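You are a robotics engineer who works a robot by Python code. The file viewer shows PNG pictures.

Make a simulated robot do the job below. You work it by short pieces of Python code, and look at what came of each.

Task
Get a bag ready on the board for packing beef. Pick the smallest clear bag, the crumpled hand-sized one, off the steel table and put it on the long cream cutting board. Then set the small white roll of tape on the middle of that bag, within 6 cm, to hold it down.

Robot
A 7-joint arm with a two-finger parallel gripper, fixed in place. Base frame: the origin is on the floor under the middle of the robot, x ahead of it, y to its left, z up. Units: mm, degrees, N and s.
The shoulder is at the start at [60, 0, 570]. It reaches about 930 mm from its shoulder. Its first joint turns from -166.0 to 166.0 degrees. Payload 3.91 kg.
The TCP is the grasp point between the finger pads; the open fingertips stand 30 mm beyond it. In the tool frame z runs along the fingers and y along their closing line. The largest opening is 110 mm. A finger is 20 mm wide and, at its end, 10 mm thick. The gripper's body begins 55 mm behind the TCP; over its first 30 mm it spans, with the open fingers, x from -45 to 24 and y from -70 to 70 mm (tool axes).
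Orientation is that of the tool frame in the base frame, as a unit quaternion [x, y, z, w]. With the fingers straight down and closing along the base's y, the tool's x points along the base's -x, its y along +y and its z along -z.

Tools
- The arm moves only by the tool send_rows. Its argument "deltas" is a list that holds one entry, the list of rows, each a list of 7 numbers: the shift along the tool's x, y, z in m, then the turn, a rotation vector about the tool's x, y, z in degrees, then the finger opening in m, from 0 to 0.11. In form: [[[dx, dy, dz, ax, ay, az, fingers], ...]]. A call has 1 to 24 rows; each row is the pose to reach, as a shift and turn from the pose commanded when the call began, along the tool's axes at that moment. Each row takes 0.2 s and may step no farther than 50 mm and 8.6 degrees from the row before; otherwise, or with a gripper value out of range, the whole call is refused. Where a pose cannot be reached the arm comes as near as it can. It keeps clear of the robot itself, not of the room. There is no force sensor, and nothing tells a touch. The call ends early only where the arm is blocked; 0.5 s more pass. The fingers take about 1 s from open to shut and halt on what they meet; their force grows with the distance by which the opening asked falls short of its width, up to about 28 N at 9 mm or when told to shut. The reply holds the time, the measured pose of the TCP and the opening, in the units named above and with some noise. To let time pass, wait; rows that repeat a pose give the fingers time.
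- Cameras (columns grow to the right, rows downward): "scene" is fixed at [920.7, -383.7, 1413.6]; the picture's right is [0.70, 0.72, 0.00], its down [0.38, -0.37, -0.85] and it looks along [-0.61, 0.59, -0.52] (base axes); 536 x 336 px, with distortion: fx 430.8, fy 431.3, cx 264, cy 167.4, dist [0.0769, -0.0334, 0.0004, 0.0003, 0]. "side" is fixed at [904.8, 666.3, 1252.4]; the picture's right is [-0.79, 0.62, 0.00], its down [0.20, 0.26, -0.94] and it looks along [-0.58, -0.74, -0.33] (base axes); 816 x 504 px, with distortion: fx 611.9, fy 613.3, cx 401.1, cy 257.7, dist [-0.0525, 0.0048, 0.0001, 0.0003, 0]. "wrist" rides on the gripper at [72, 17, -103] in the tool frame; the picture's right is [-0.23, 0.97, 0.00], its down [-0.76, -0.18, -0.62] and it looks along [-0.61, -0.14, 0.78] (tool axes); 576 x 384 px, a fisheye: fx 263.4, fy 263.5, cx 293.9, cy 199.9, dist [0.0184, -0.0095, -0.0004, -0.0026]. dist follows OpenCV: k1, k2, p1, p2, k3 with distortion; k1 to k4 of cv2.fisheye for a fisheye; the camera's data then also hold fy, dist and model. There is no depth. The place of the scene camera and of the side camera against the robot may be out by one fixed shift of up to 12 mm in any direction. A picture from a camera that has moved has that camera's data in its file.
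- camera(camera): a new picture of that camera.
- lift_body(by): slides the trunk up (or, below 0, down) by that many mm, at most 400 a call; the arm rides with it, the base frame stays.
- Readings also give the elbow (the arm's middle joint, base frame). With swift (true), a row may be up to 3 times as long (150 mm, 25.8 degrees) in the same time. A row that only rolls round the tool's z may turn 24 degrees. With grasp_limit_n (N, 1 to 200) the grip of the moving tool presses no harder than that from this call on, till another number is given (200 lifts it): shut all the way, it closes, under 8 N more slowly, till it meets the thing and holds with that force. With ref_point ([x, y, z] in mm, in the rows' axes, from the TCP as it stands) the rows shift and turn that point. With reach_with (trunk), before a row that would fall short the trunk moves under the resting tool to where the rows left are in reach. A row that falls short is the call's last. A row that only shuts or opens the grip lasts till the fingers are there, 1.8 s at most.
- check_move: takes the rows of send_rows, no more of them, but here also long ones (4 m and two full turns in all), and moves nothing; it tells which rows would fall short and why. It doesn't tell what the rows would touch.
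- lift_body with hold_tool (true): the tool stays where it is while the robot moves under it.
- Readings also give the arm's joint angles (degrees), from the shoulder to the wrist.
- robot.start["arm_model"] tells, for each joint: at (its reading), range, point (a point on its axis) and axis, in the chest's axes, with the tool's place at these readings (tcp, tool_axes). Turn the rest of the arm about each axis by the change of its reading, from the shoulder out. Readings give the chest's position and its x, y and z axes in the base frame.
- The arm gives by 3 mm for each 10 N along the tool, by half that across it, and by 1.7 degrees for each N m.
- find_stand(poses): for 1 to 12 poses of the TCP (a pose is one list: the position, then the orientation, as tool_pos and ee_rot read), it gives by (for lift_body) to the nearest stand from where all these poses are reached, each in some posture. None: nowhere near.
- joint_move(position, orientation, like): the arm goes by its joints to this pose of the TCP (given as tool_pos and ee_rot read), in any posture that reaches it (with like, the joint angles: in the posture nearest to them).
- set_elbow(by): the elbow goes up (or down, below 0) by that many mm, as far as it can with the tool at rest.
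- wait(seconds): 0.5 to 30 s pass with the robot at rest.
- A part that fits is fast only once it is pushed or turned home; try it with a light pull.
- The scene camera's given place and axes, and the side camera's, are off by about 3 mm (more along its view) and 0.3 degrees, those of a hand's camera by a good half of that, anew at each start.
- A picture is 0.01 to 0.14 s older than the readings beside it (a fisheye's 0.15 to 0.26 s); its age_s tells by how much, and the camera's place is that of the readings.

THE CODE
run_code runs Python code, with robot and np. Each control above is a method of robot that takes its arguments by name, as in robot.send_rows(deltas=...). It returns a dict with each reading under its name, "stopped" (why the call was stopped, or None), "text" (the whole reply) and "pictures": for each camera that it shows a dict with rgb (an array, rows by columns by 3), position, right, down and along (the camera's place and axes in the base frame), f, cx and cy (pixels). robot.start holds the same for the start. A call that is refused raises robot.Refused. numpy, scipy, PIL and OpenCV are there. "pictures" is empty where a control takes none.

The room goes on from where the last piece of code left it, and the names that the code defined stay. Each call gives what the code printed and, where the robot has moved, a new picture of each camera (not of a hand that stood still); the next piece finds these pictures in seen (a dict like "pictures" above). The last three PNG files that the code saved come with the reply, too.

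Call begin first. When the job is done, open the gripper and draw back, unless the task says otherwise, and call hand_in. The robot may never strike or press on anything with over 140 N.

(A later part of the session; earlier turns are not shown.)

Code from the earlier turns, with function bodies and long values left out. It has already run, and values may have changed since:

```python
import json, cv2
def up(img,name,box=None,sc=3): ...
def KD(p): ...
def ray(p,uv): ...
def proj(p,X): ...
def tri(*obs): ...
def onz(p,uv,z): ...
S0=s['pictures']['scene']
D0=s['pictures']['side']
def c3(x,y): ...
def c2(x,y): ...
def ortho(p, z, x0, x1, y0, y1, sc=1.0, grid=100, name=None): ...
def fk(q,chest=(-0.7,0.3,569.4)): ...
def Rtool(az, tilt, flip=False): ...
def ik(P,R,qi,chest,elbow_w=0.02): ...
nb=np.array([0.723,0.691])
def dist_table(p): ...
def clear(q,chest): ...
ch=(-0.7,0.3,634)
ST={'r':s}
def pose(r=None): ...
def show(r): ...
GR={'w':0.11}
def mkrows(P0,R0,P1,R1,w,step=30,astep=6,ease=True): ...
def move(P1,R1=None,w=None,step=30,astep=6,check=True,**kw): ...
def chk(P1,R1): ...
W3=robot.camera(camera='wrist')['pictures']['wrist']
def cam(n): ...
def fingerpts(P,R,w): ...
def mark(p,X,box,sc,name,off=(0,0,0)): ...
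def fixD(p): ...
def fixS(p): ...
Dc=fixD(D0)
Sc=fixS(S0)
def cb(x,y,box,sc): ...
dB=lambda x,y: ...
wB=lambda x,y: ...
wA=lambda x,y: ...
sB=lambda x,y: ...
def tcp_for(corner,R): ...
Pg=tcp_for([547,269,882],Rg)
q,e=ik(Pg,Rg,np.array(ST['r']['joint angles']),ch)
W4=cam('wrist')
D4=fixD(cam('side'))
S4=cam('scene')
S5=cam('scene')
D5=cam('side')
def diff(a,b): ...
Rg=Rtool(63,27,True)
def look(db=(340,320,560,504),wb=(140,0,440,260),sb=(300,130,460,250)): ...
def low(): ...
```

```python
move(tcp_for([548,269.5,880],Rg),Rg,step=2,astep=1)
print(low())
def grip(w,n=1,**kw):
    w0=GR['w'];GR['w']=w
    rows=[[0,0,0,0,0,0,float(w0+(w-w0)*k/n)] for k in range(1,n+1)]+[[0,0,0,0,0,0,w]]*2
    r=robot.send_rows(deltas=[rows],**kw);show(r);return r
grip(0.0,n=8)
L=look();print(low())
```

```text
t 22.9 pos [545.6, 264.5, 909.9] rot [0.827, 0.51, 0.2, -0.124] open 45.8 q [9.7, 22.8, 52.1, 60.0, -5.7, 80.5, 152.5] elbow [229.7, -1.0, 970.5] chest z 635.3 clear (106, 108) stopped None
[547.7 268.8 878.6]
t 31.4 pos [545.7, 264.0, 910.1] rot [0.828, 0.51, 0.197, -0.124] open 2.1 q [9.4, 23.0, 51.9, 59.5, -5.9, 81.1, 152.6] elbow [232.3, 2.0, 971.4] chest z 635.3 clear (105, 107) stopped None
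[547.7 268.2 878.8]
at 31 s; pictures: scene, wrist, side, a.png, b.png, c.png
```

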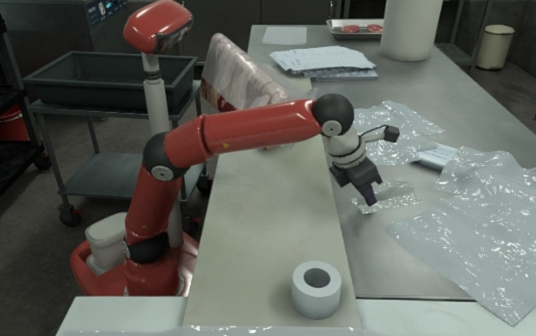

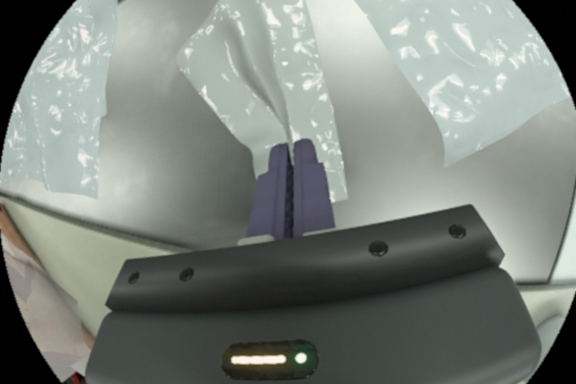

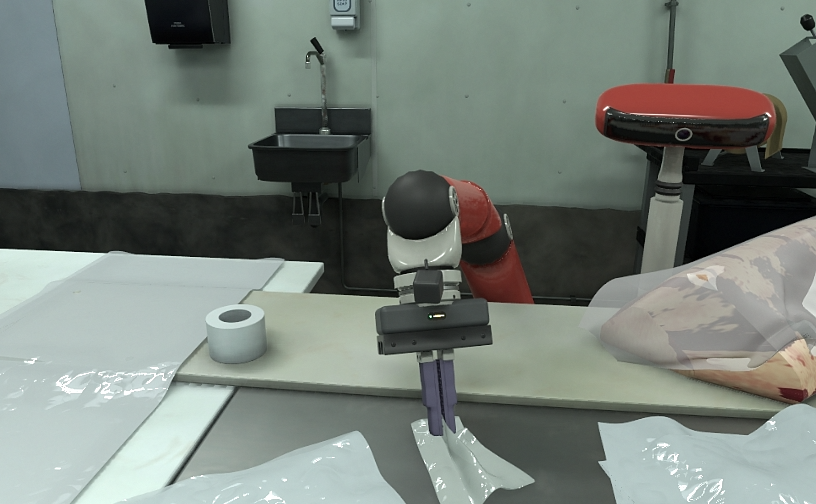

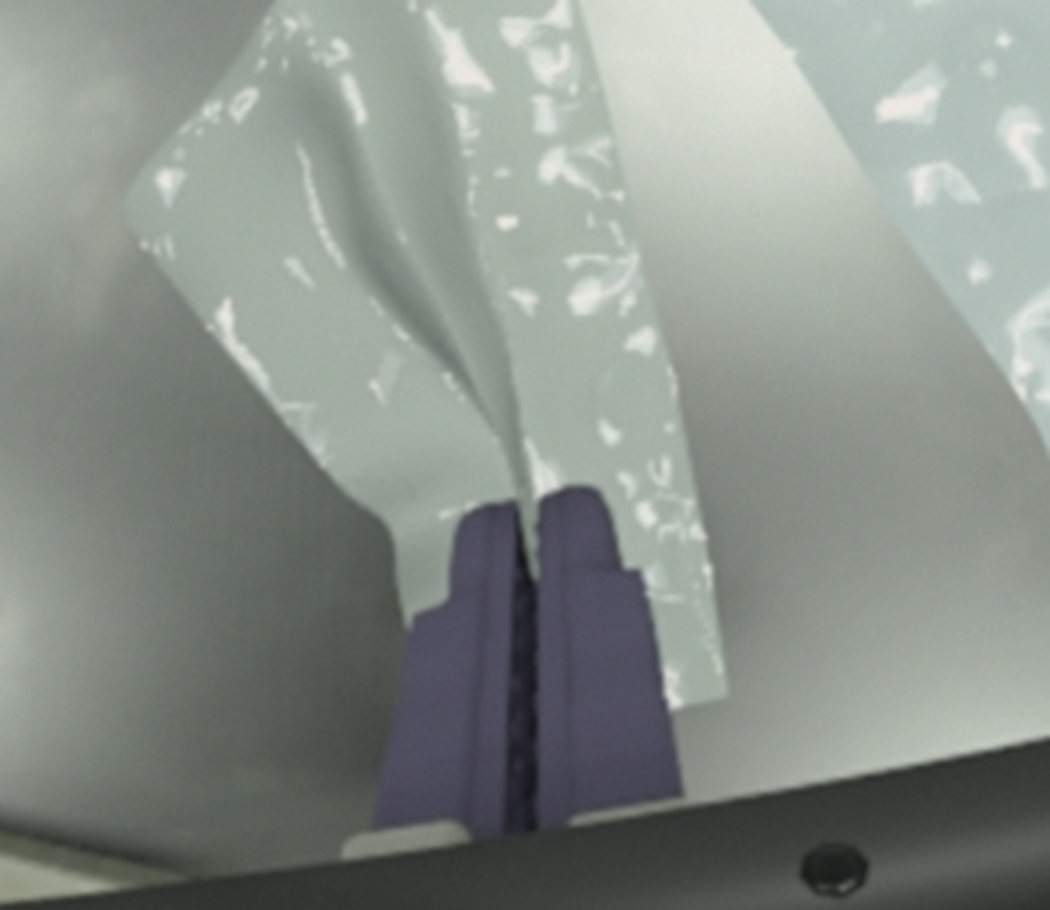

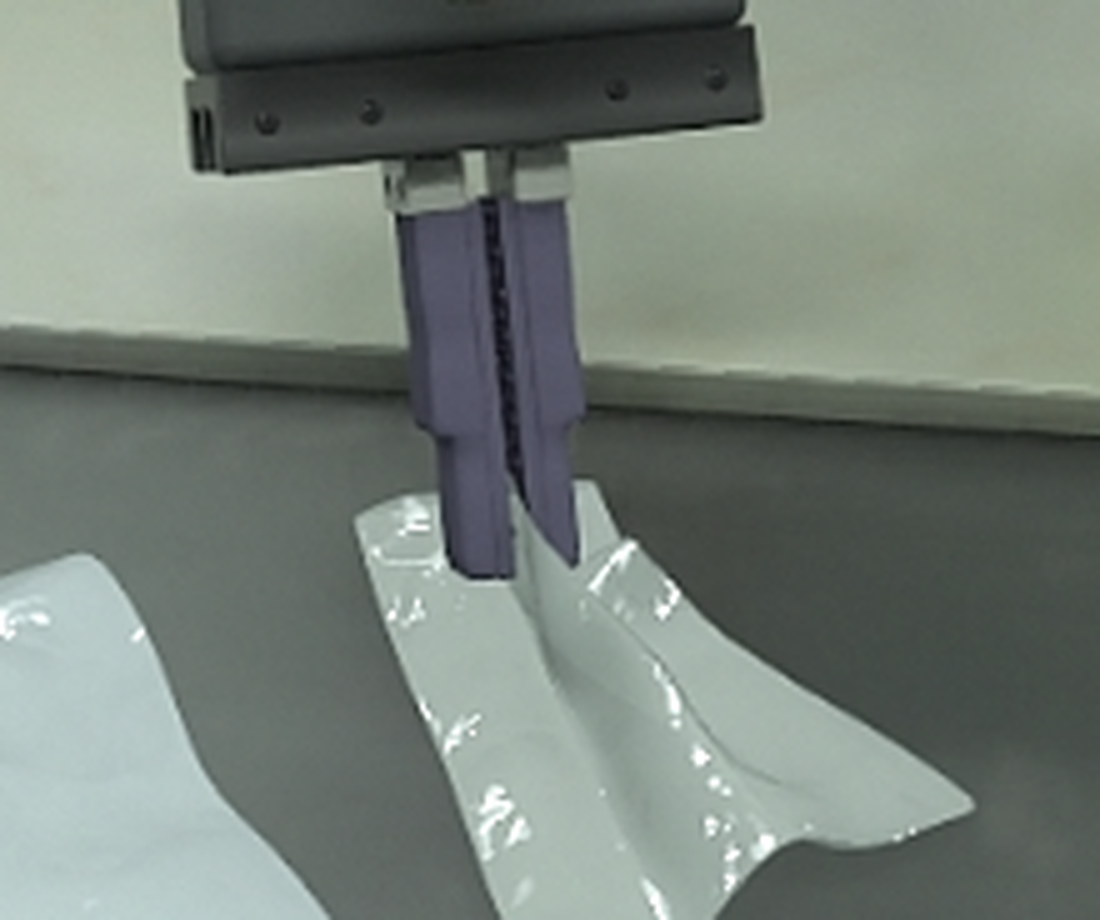

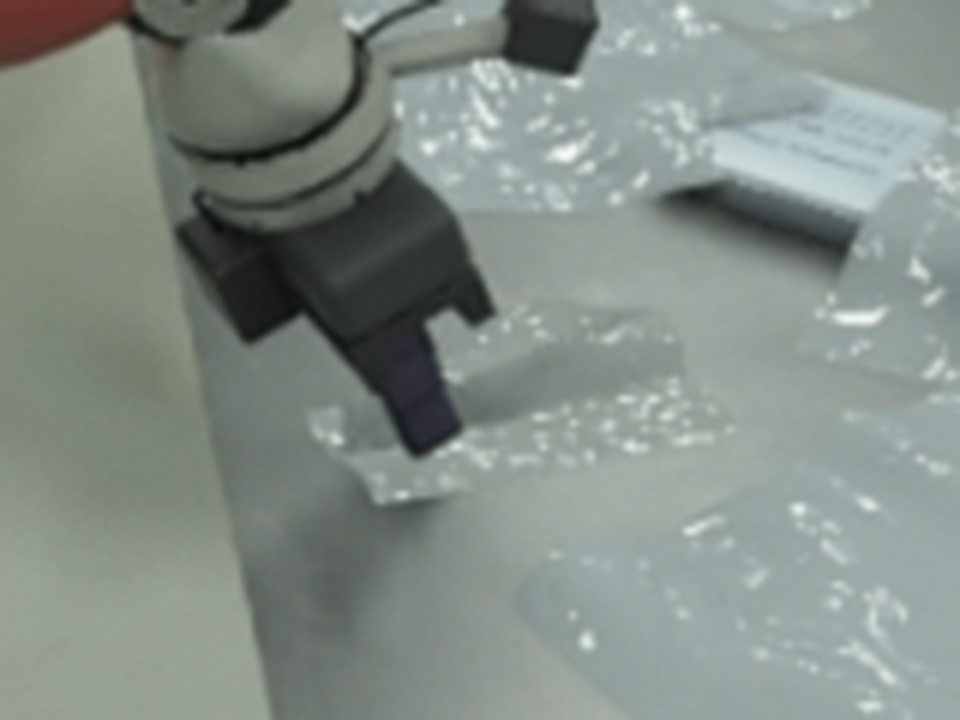

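```python
move(tcp_for([541,258,915],Rg),Rg,step=5,astep=1)
move(tcp_for([525,235,945],Rg),Rg,step=8,astep=1)
show(robot.wait(seconds=0.5))
L=look(db=(320,270,560,480));print(low())
```

```text
t 33.2 pos [539.3, 253.9, 947.4] rot [0.829, 0.507, 0.202, -0.12] open 2.1 q [7.4, 22.9, 50.9, 52.4, -6.5, 87.2, 153.1] elbow [230.8, 9.8, 970.5] chest z 635.3 clear (102, 110) stopped None
t 34.6 pos [521.3, 230.9, 976.3] rot [0.83, 0.506, 0.2, -0.123] open 2.1 q [9.6, 21.0, 51.0, 49.3, -4.1, 92.2, 151.9] elbow [218.4, 4.6, 974.9] chest z 635.3 clear (113, 123) stopped None
t 35.1 pos [521.1, 231.1, 976.3] rot [0.83, 0.506, 0.2, -0.123] open 2.1 q [9.6, 21.0, 51.0, 49.3, -4.1, 92.2, 151.9] elbow [218.4, 4.6, 974.9] chest z 635.3 clear (113, 123) stopped None
[523.2 235.4 945. ]
at 35 s; pictures: scene, wrist, side, a.png, b.png, c.png
```

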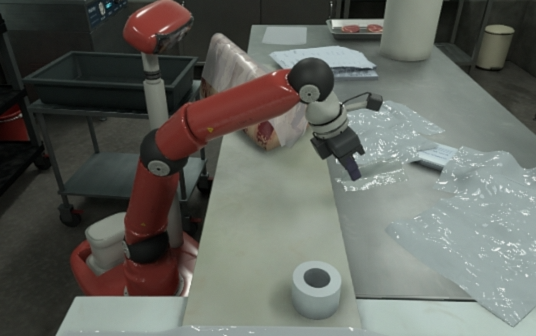

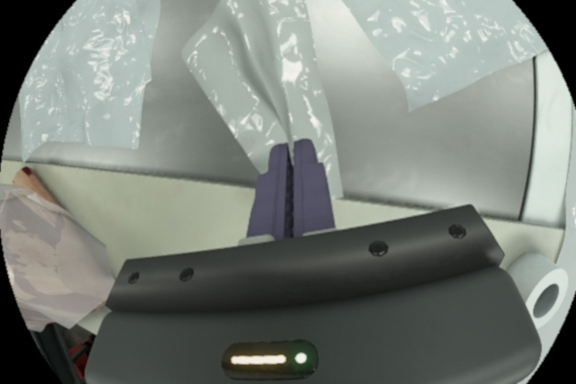

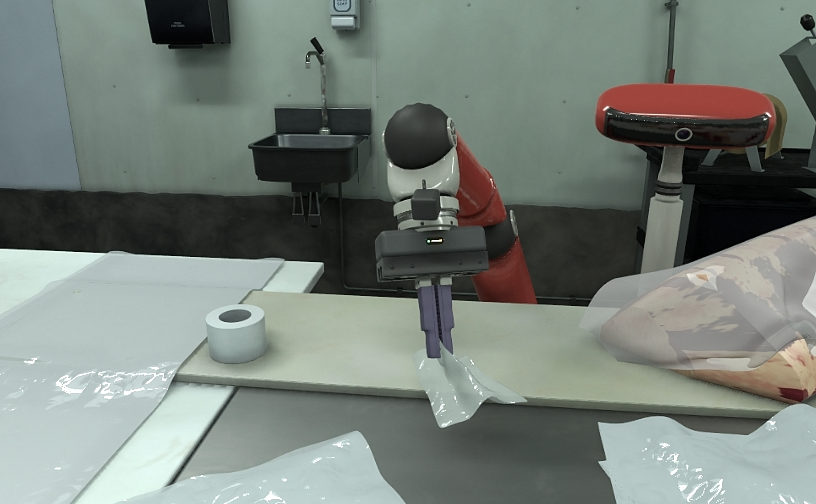

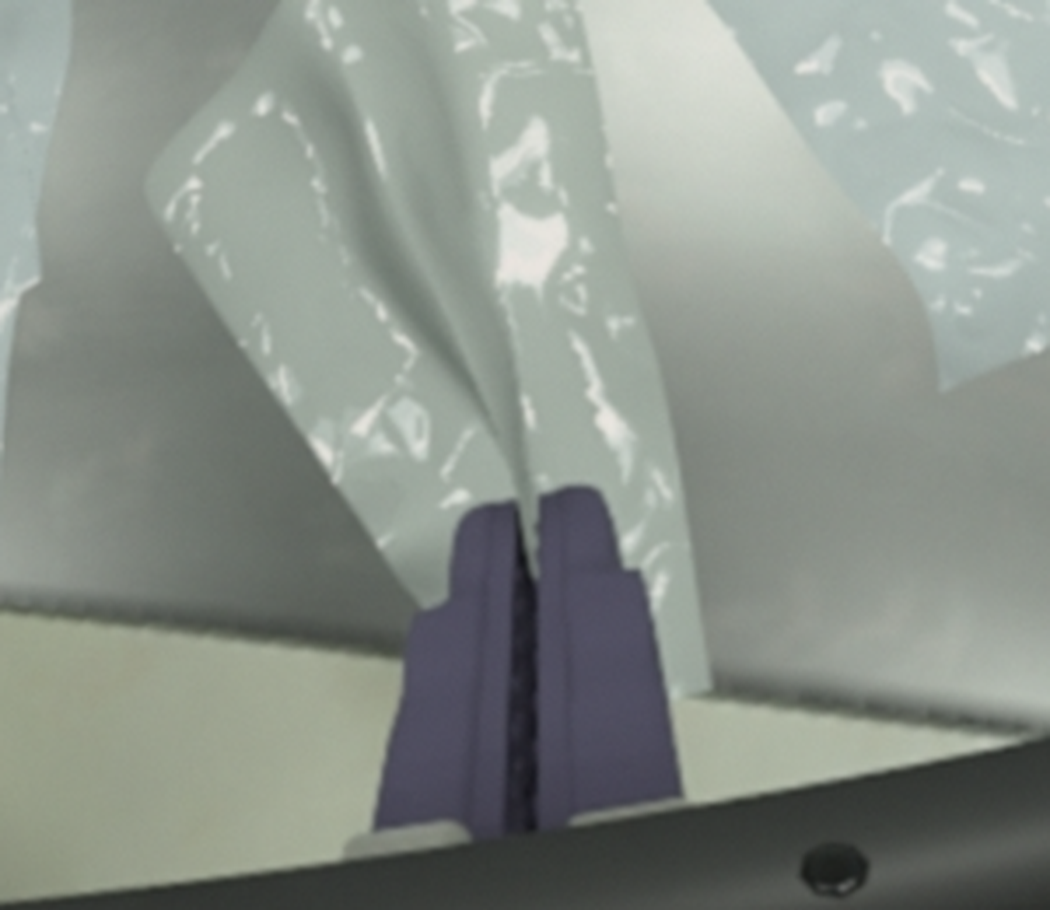

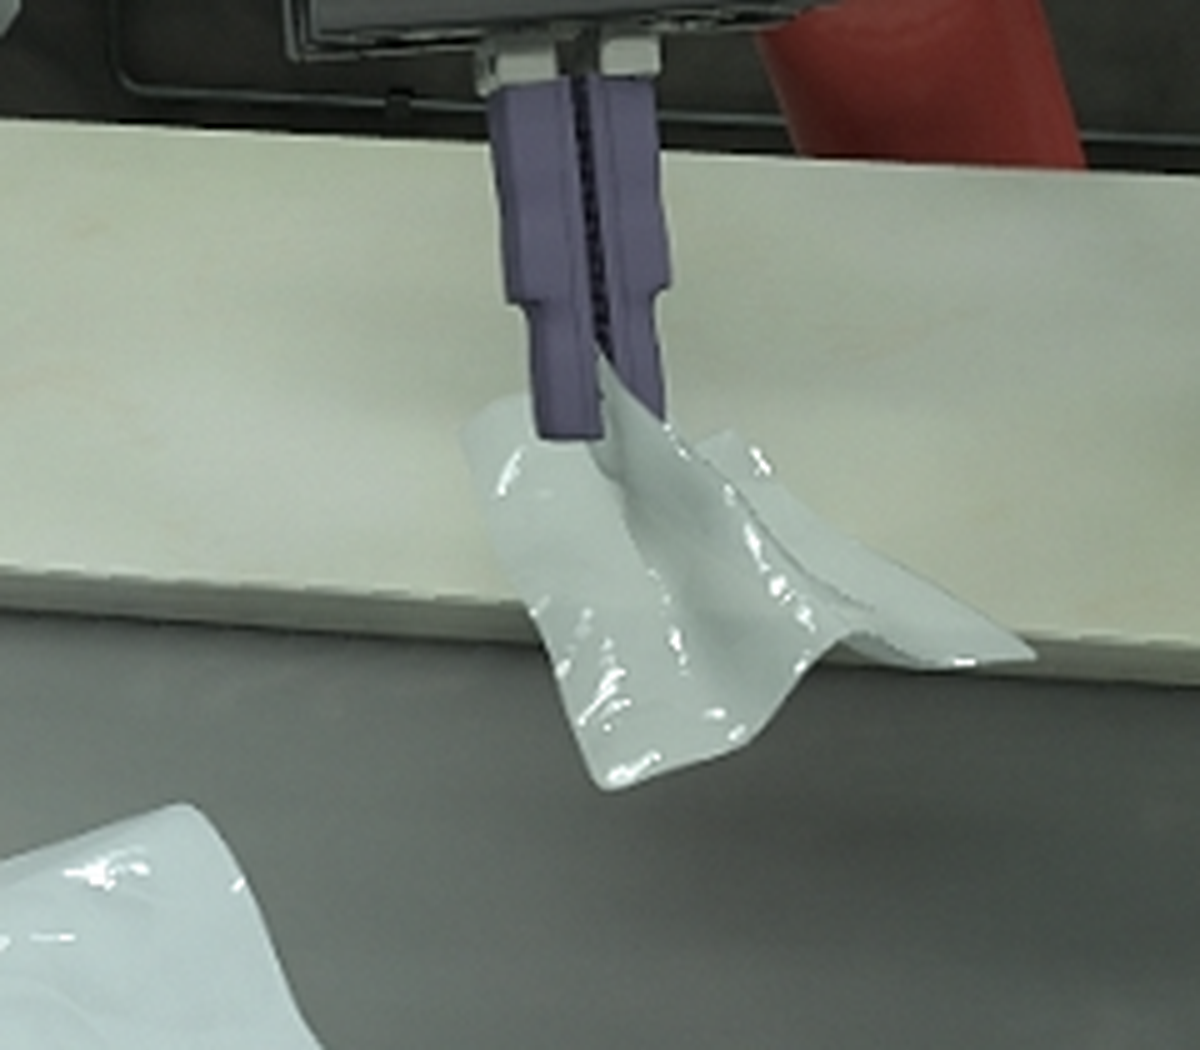

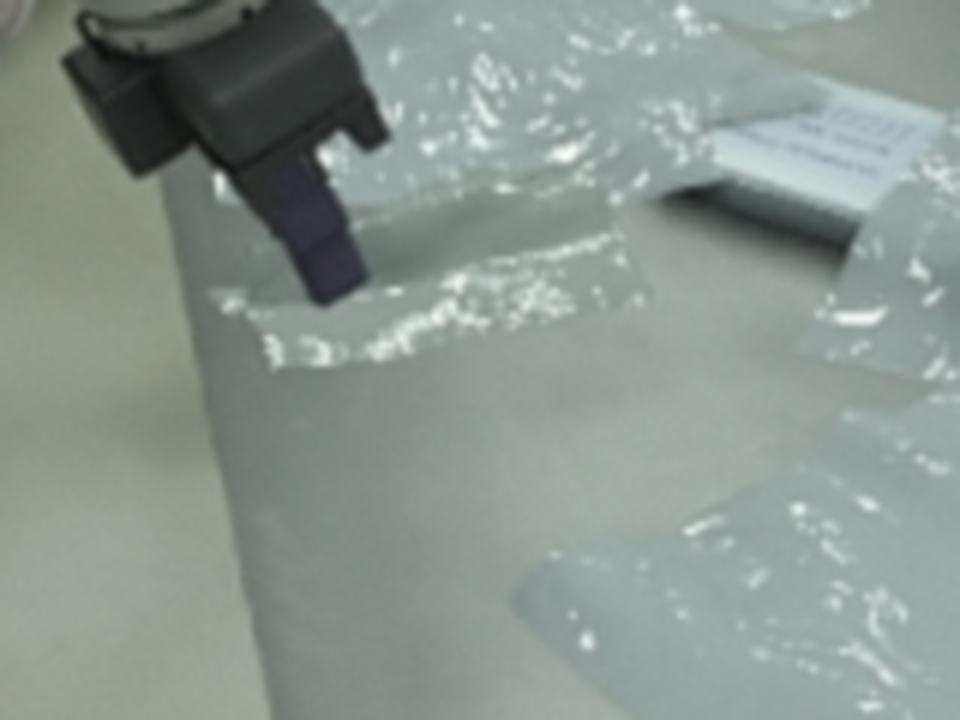

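```python
Rp=Rtool(55,27,True)
move(tcp_for([415,68,935],Rp),Rp,step=12,astep=1)
show(robot.wait(seconds=0.5))
# board height: far edge, seen by side camera (top and bottom edge) and the scene camera
for z in (884,886,888,890,892):
    print(z,'side top edge',onz(Dc,dB(100,46),z)[:2]@nb,'scene',onz(Sc,c3(1018,660),z)[:2]@nb,'wrist',onz(W3,wB(780,535),z)[:2]@nb)
print('bottom',onz(Dc,dB(100,97),875)[:2]@nb)
L=look(db=(330,230,570,420),sb=(220,120,380,240));print(low())
```

```text
t 39.0 pos [415.8, 63.2, 966.0] rot [0.861, 0.453, 0.202, -0.109] open 2.1 q [47.8, -10.8, 35.0, 81.2, 31.1, 96.0, 118.3] elbow [48.1, 46.8, 1006.7] chest z 635.6 clear (191, 208) stopped None
t 39.5 pos [415.6, 63.3, 966.5] rot [0.861, 0.453, 0.202, -0.109] open 2.1 q [47.8, -10.8, 34.9, 81.1, 31.1, 96.0, 118.4] elbow [48.1, 46.8, 1006.7] chest z 635.6 clear (191, 208) stopped None
884 side top edge 509.5625 scene 519.8162 wrist 517.064
886 side top edge 512.8018999999999 scene 519.3773 wrist 517.3499999999999
888 side top edge 516.0445 scene 518.9416 wrist 517.6328
890 side top edge 519.3562 scene 518.5027 wrist 517.9879
892 side top edge 522.5988 scene 518.0637999999999 wrist 518.2707
bottom 513.1569999999999
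[418.   67.1 935.2]
at 40 s; pictures: scene, wrist, side, a.png, b.png, c.png
```

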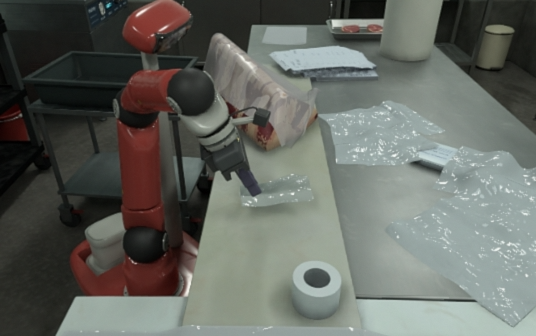

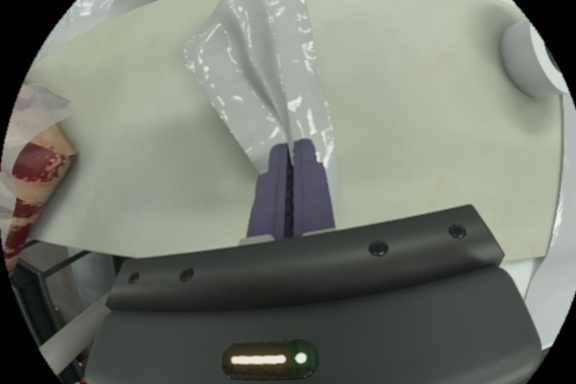

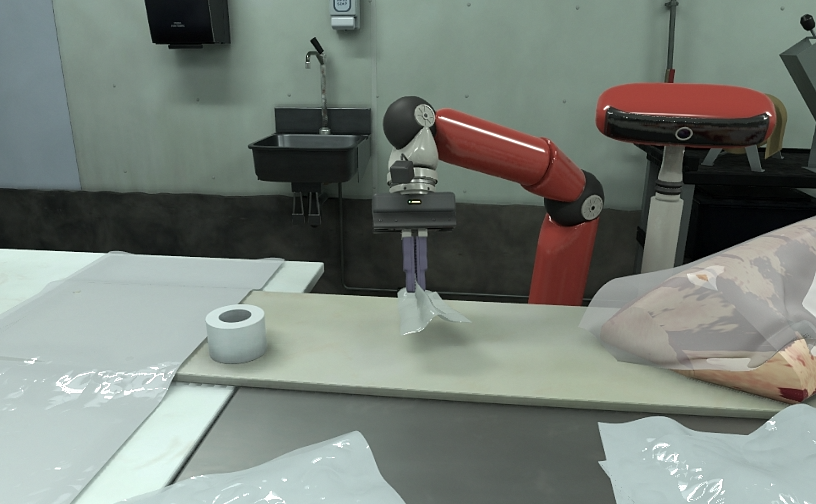

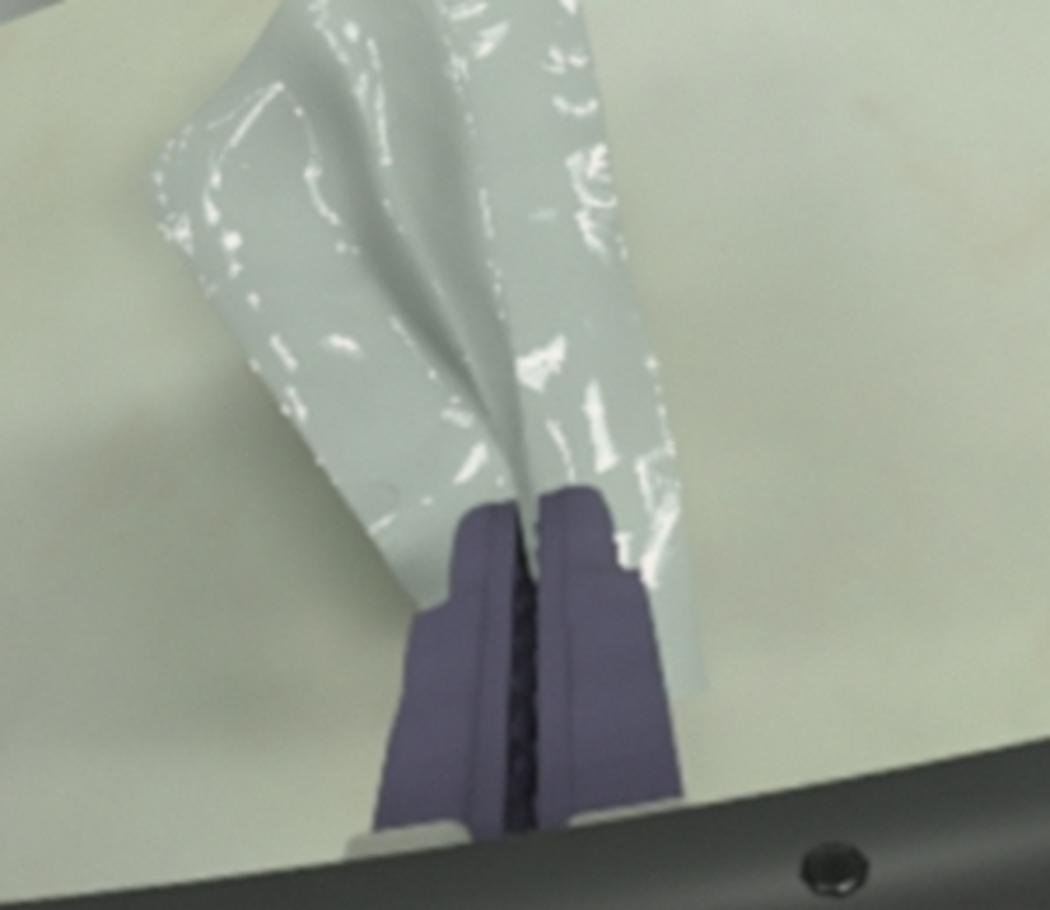

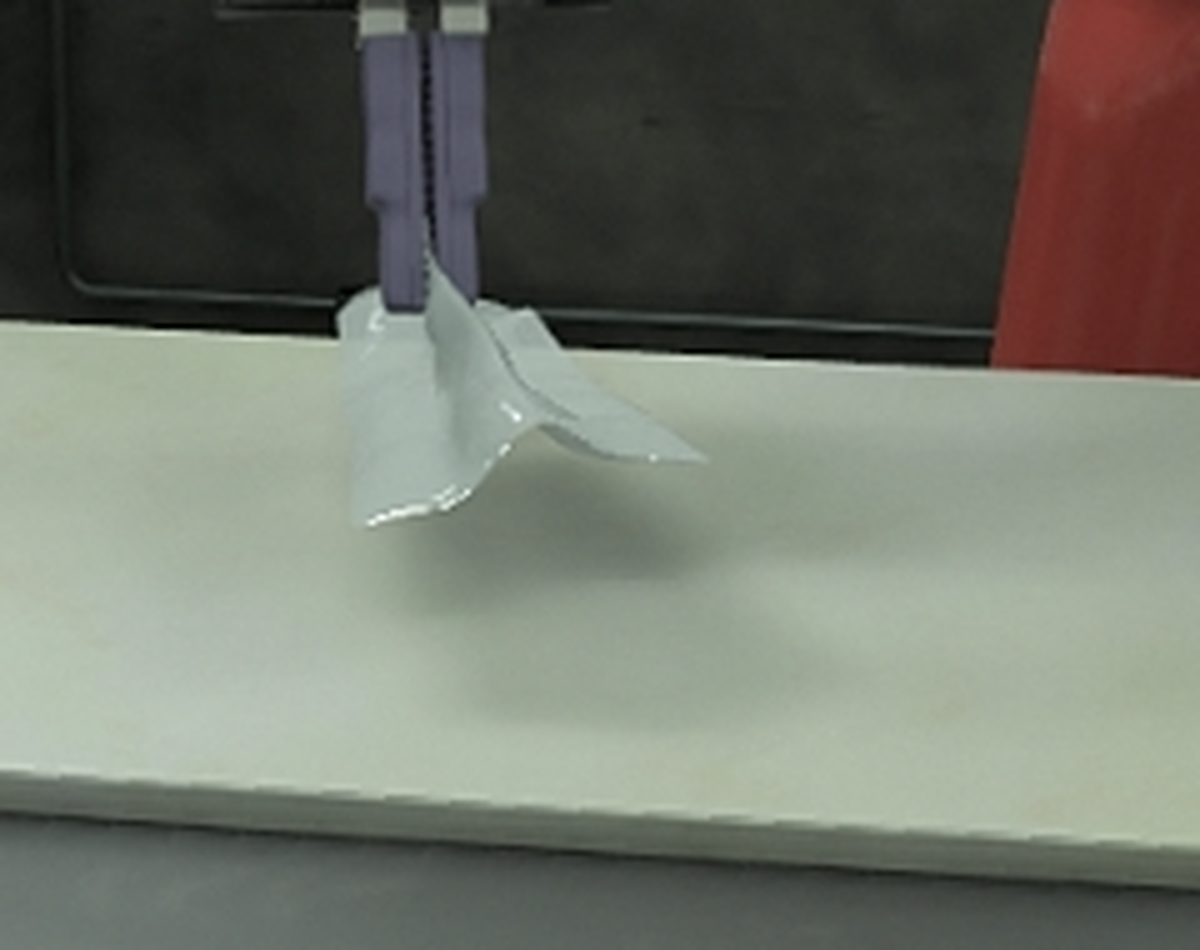

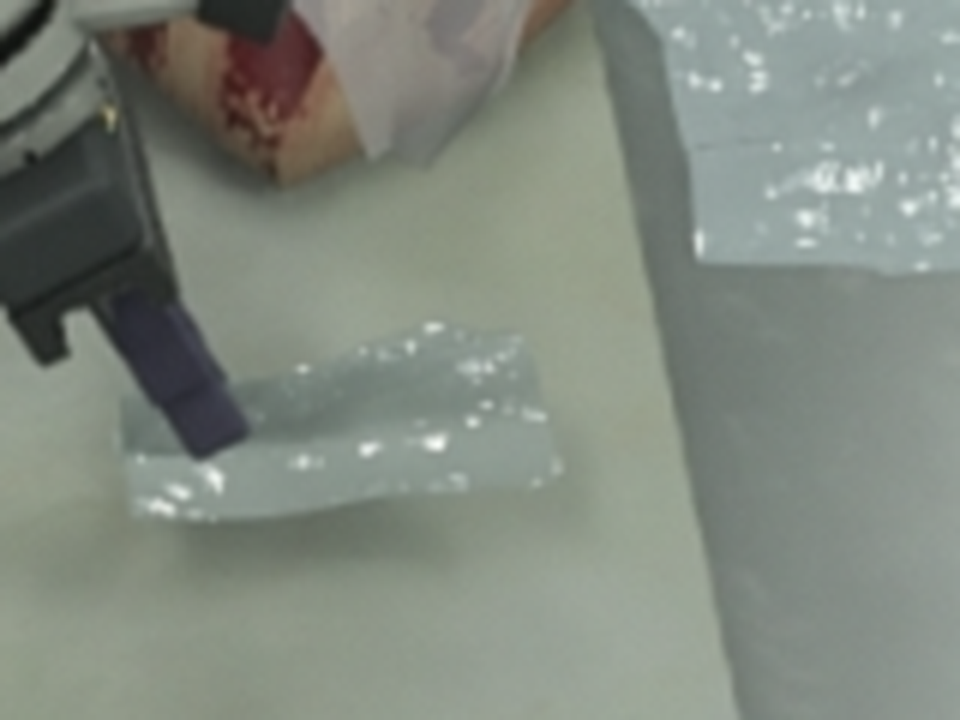

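```python
move(tcp_for([416,67,905],Rp),Rp,step=5,astep=1)
move(tcp_for([416,67,894.5],Rp),Rp,step=2,astep=1)
print(low())
grip(0.05,n=5)
L=look(db=(330,230,570,420),sb=(220,120,380,240));print(low())
```

```text
t 41.0 pos [411.5, 63.6, 937.7] rot [0.863, 0.449, 0.209, -0.103] open 2.1 q [47.4, -13.8, 33.2, 88.9, 32.6, 91.4, 114.8] elbow [35.5, 57.2, 1004.9] chest z 635.6 clear (192, 198) stopped None
t 42.7 pos [413.7, 63.5, 924.7] rot [0.863, 0.449, 0.206, -0.108] open 2.1 q [47.2, -14.0, 33.1, 91.1, 32.8, 90.1, 114.0] elbow [36.8, 57.5, 1006.8] chest z 635.7 clear (192, 193) stopped None
[416.3  67.3 893.4]
t 44.6 pos [413.6, 63.4, 924.8] rot [0.862, 0.448, 0.209, -0.108] open 49.7 q [47.1, -14.1, 32.9, 91.2, 33.0, 89.9, 113.8] elbow [34.1, 58.2, 1006.3] chest z 635.6 clear (192, 193) stopped None
[416.4  67.3 893.5]
at 45 s; pictures: scene, wrist, side, a.png, b.png, c.png
```

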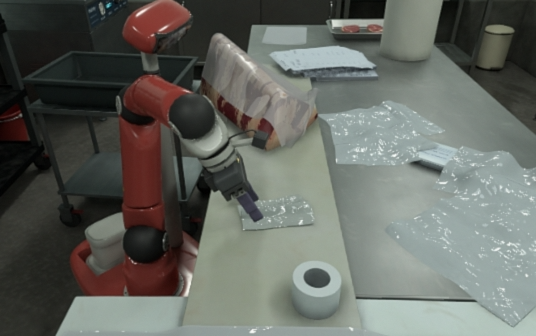

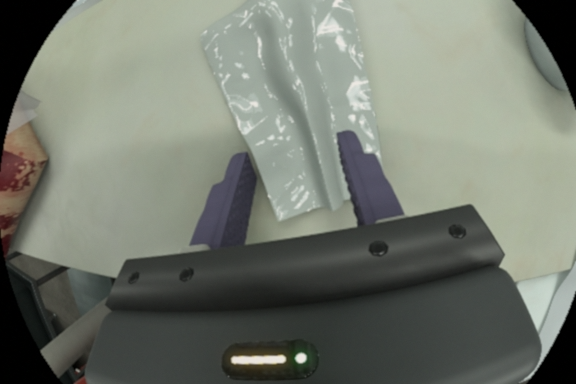

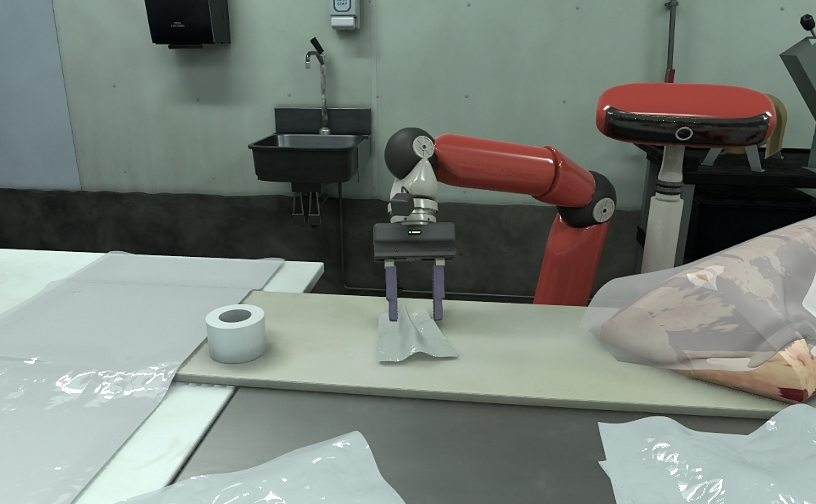

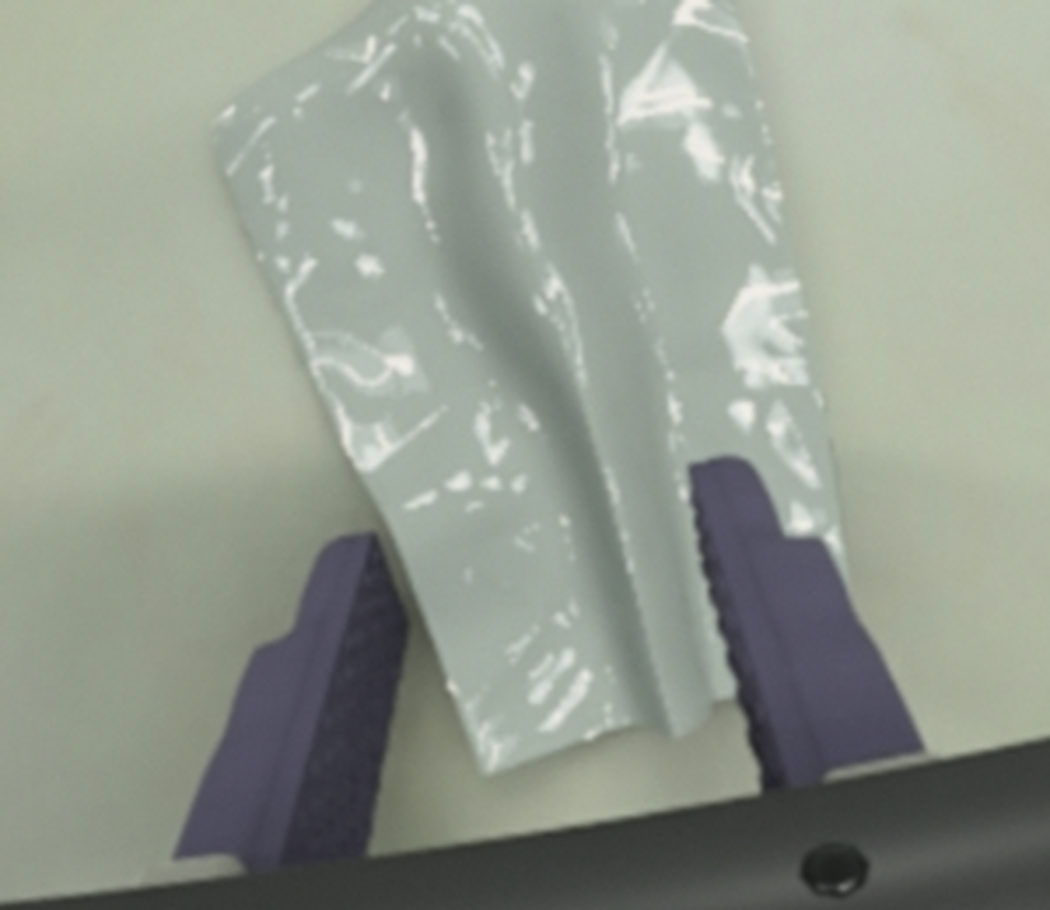

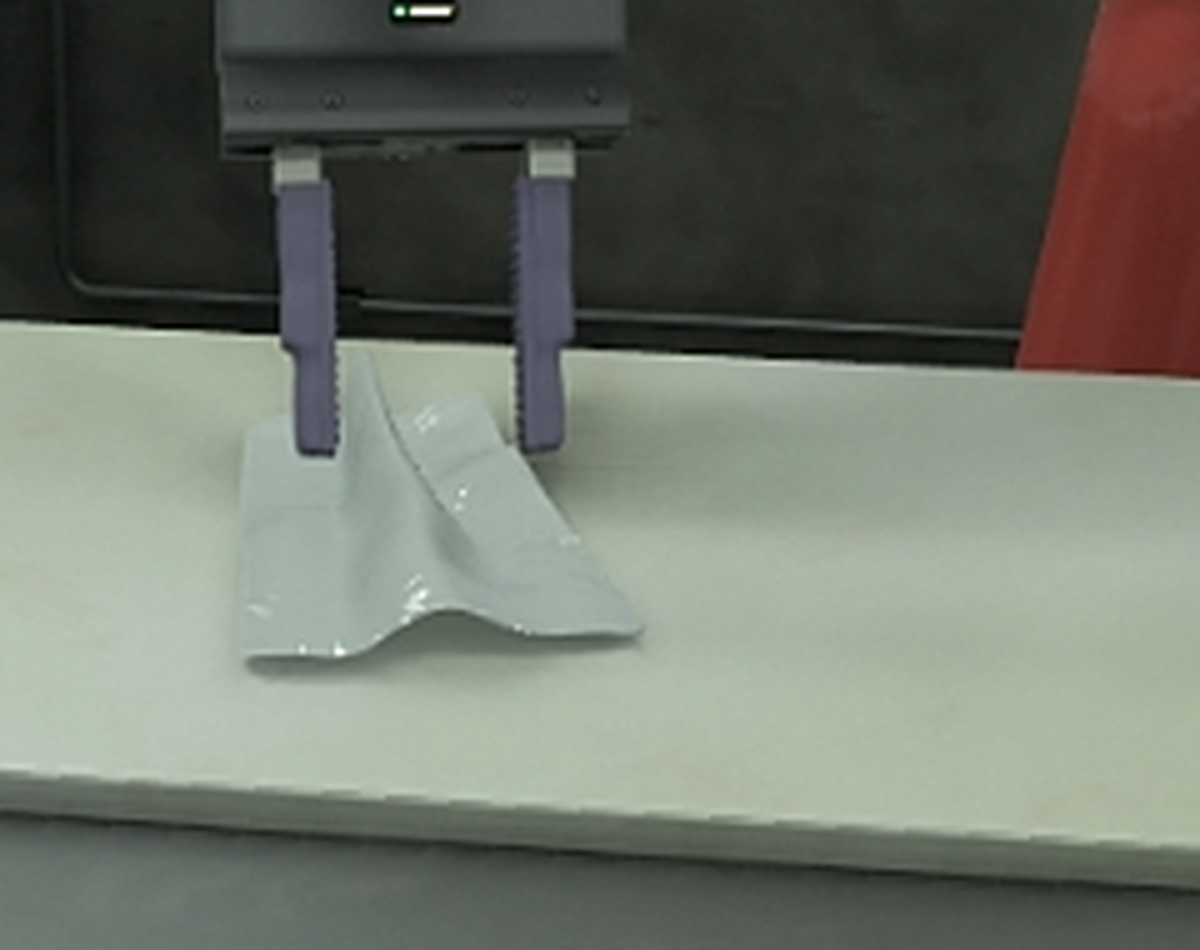

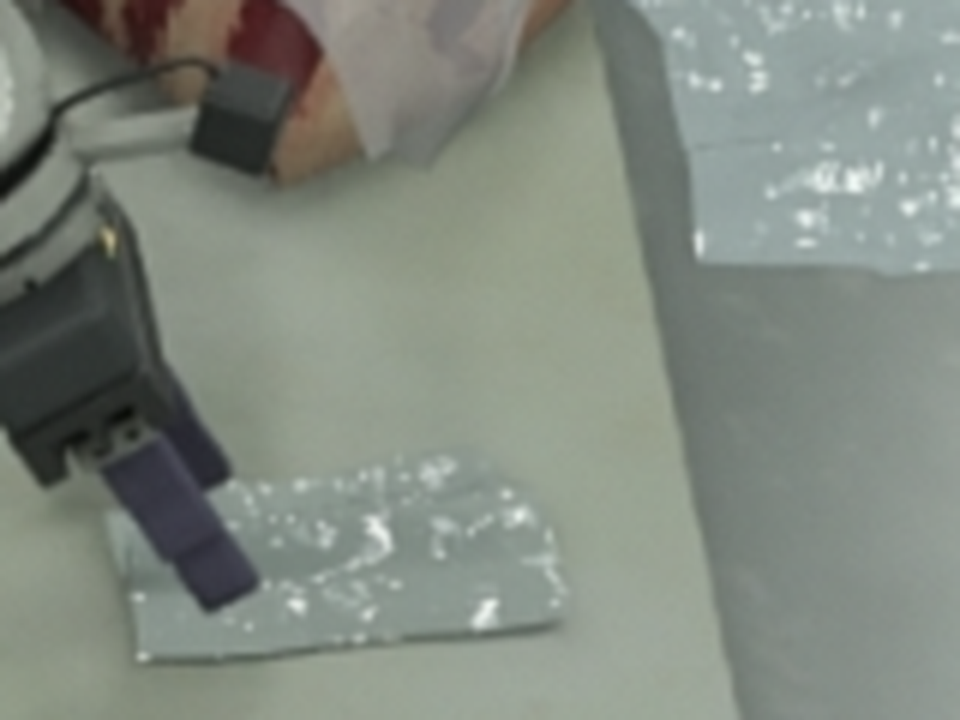

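```python
move(tcp_for([416,67,925],Rp),Rp,step=4,astep=1)
move(tcp_for([420,75,965],Rp),Rp,step=10,astep=1,w=0.11)
show(robot.wait(seconds=1.5))
L6=look(db=(330,230,570,420),sb=(220,120,380,240));print(low())
ortho(L6[0],893,330,560,-20,230,4,grid=50,name='c.png');
```

```text
t 46.8 pos [413.9, 62.6, 956.4] rot [0.862, 0.448, 0.208, -0.109] open 49.7 q [46.9, -12.0, 33.4, 84.3, 32.0, 94.0, 117.2] elbow [46.2, 49.3, 1006.2] chest z 635.6 clear (192, 205) stopped None
t 48.1 pos [417.6, 71.0, 995.8] rot [0.863, 0.448, 0.204, -0.108] open 110.0 q [45.9, -7.8, 36.6, 73.6, 29.1, 98.8, 124.2] elbow [64.3, 32.6, 1011.9] chest z 635.6 clear (191, 214) stopped None
t 49.6 pos [417.4, 70.9, 996.1] rot [0.863, 0.448, 0.204, -0.108] open 110.0 q [45.9, -7.8, 36.5, 73.5, 29.2, 98.9, 124.2] elbow [64.3, 32.6, 1011.9] chest z 635.6 clear (191, 214) stopped None
[419.9  74.7 964.8]
at 50 s; pictures: scene, wrist, side, a.png, b.png, c.png
```

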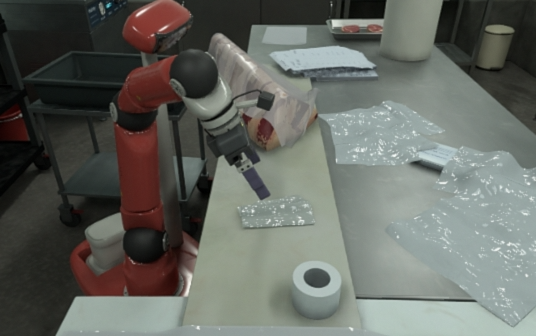

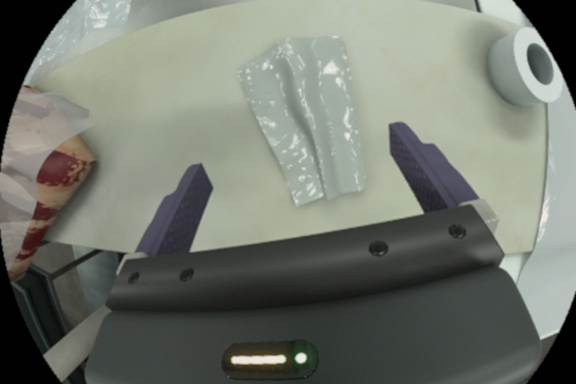

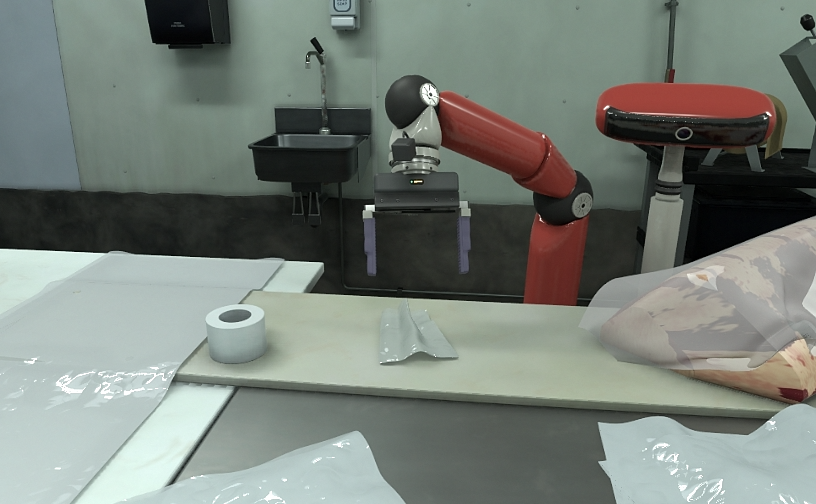

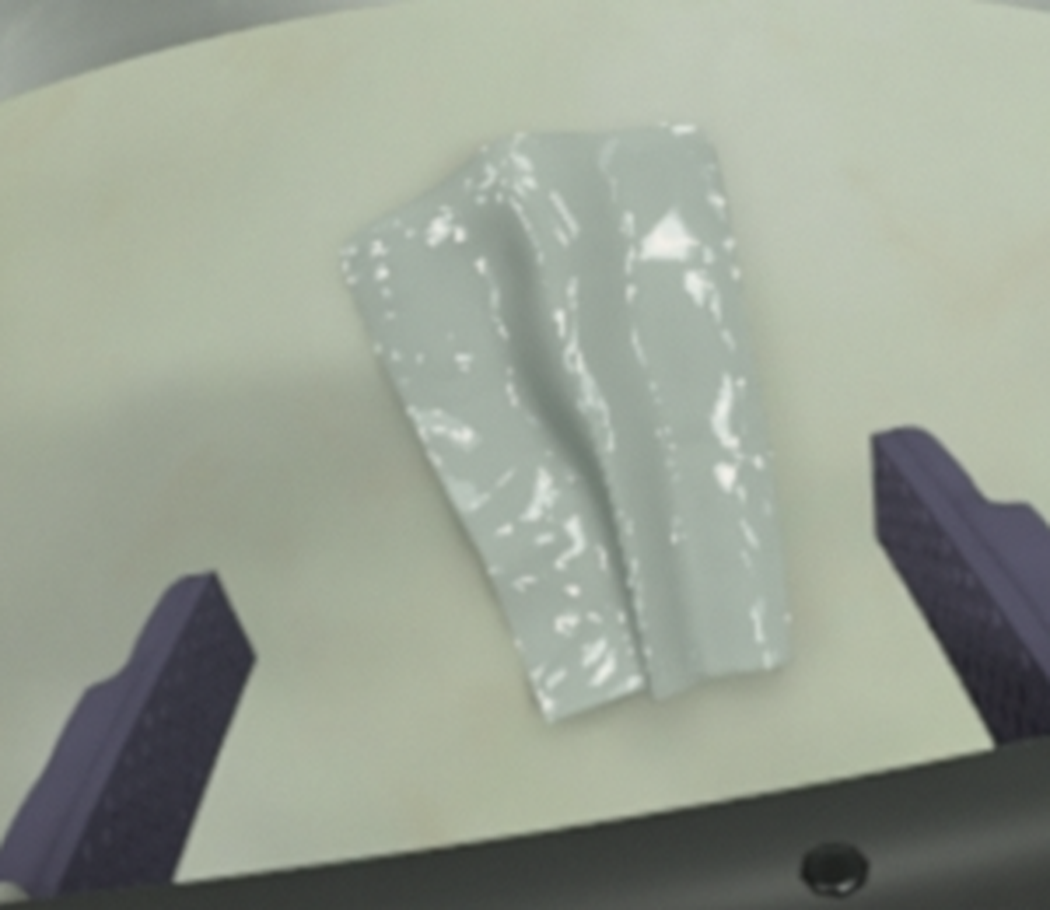

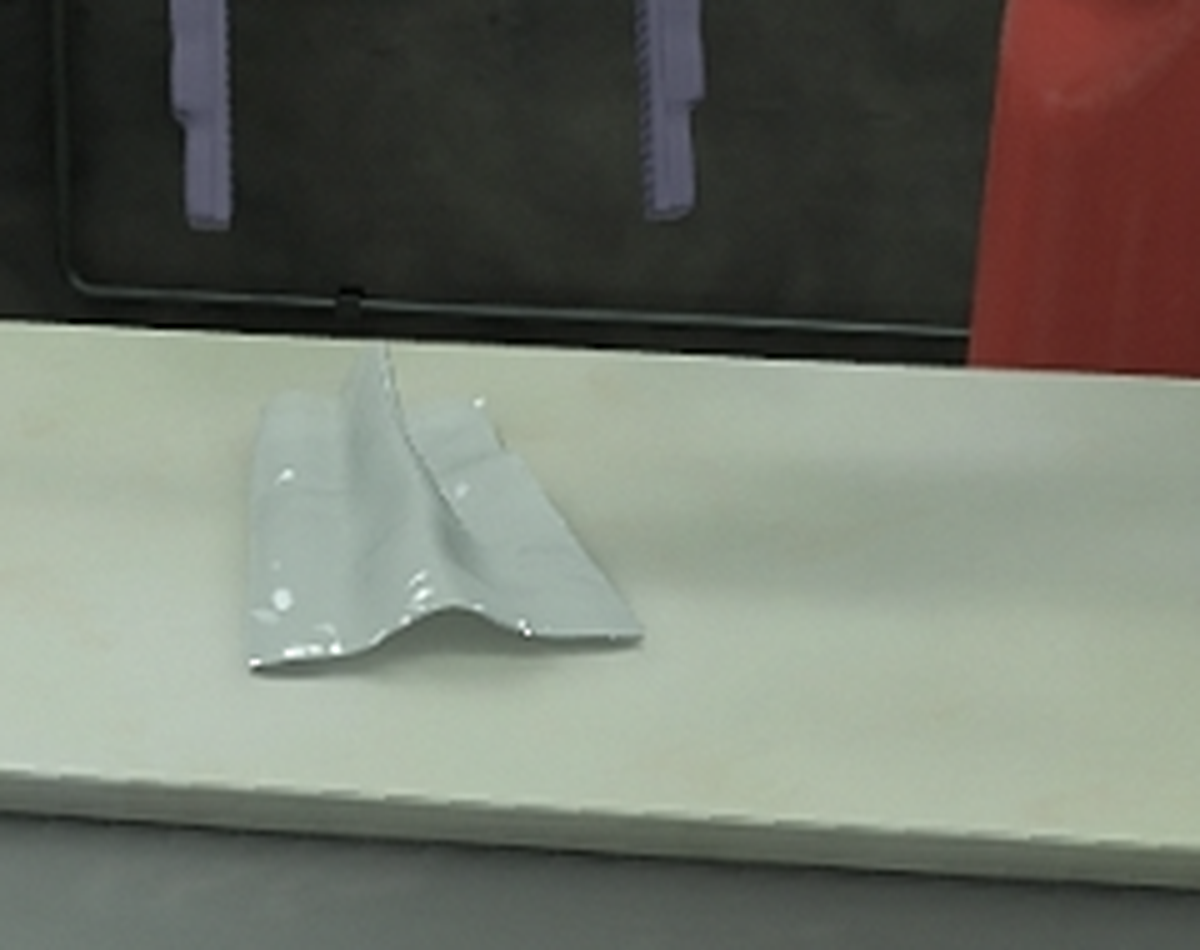

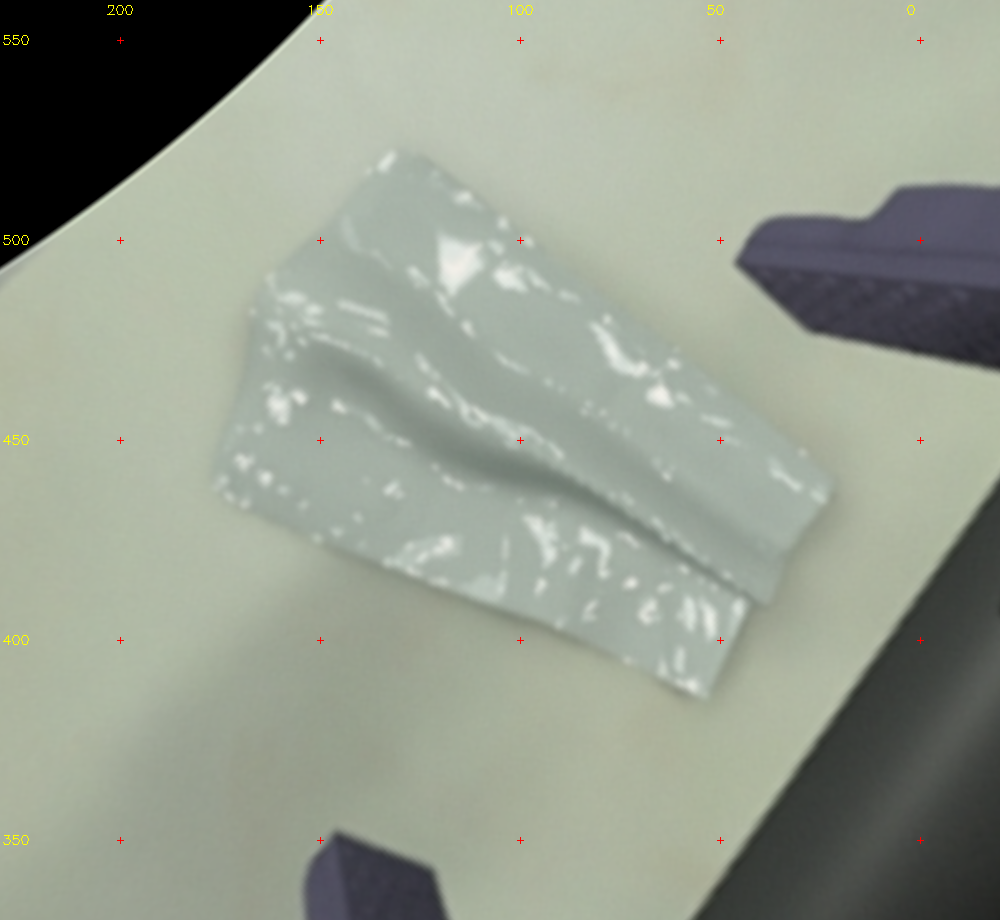

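```python
Rr=Rtool(25,31,True)
Pr=np.array([643.3,-9.6,923])-12*Rr[:,2]
Ph=Pr-70*Rr[:,2]
for P in (Ph,Pr,Pr+[-15,0,50]):
    q,e=ik(P,Rr,np.array([20,15,30,60,10,80,150.]),ch);print(P.round(),q.round(),round(e,2),clear(q,ch))
chk(Ph,Rr)
P,R=pose()
move((P+Ph)/2+[0,0,10],Rtool(40,30,True),step=15,astep=3)
if min(clear(np.array(ST['r']['joint angles']),ch))>120:
    move(Ph,Rr,step=12,astep=3)
show(robot.wait(seconds=0.5))
L7=look(db=(140,200,380,400),sb=(230,180,390,336))
th=np.linspace(0,2*np.pi,24,endpoint=False)
def circ(c,r,z): return np.stack([c[0]+r*np.cos(th),c[1]+r*np.sin(th),np.full(len(th),z)],1)
mark(L7[0],np.r_[circ((643.3,-9.6),35,938),circ((643.3,-9.6),35,889)],(140,0,440,260),3.5,'a.png')
```

```text
[605. -27. 993.] [ 15.  21.  12.  40.  11.  92. 153.] 0.0 (130, 137)
[638. -12. 933.] [ 13.  21.  11.  52.  11.  80. 152.] 0.0 (129, 130)
[623. -12. 983.] [ 12.  24.  10.  38.  10.  91. 154.] 0.0 (115, 121)
every row is in reach
t 51.4 pos [511.4, 22.8, 1002.7] rot [0.908, 0.33, 0.243, -0.09] open 110.0 q [40.4, 7.2, 40.6, 59.9, 14.7, 91.3, 142.4] elbow [131.4, -31.4, 1004.3] chest z 635.6 clear (183, 201) stopped None
t 53.7 pos [605.5, -27.9, 994.6] rot [0.941, 0.211, 0.26, -0.059] open 110.0 q [27.4, 23.9, 38.6, 38.9, -4.4, 92.3, 158.4] elbow [229.2, -61.3, 961.8] chest z 633.7 clear (140, 144) stopped None
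t 54.2 pos [605.6, -27.9, 994.5] rot [0.941, 0.211, 0.26, -0.059] open 110.0 q [27.4, 23.9, 38.6, 39.0, -4.4, 92.3, 158.4] elbow [229.2, -61.3, 961.8] chest z 633.7 clear (140, 144) stopped None
at 54 s; pictures: scene, wrist, side, b.png, c.png, a.png
```

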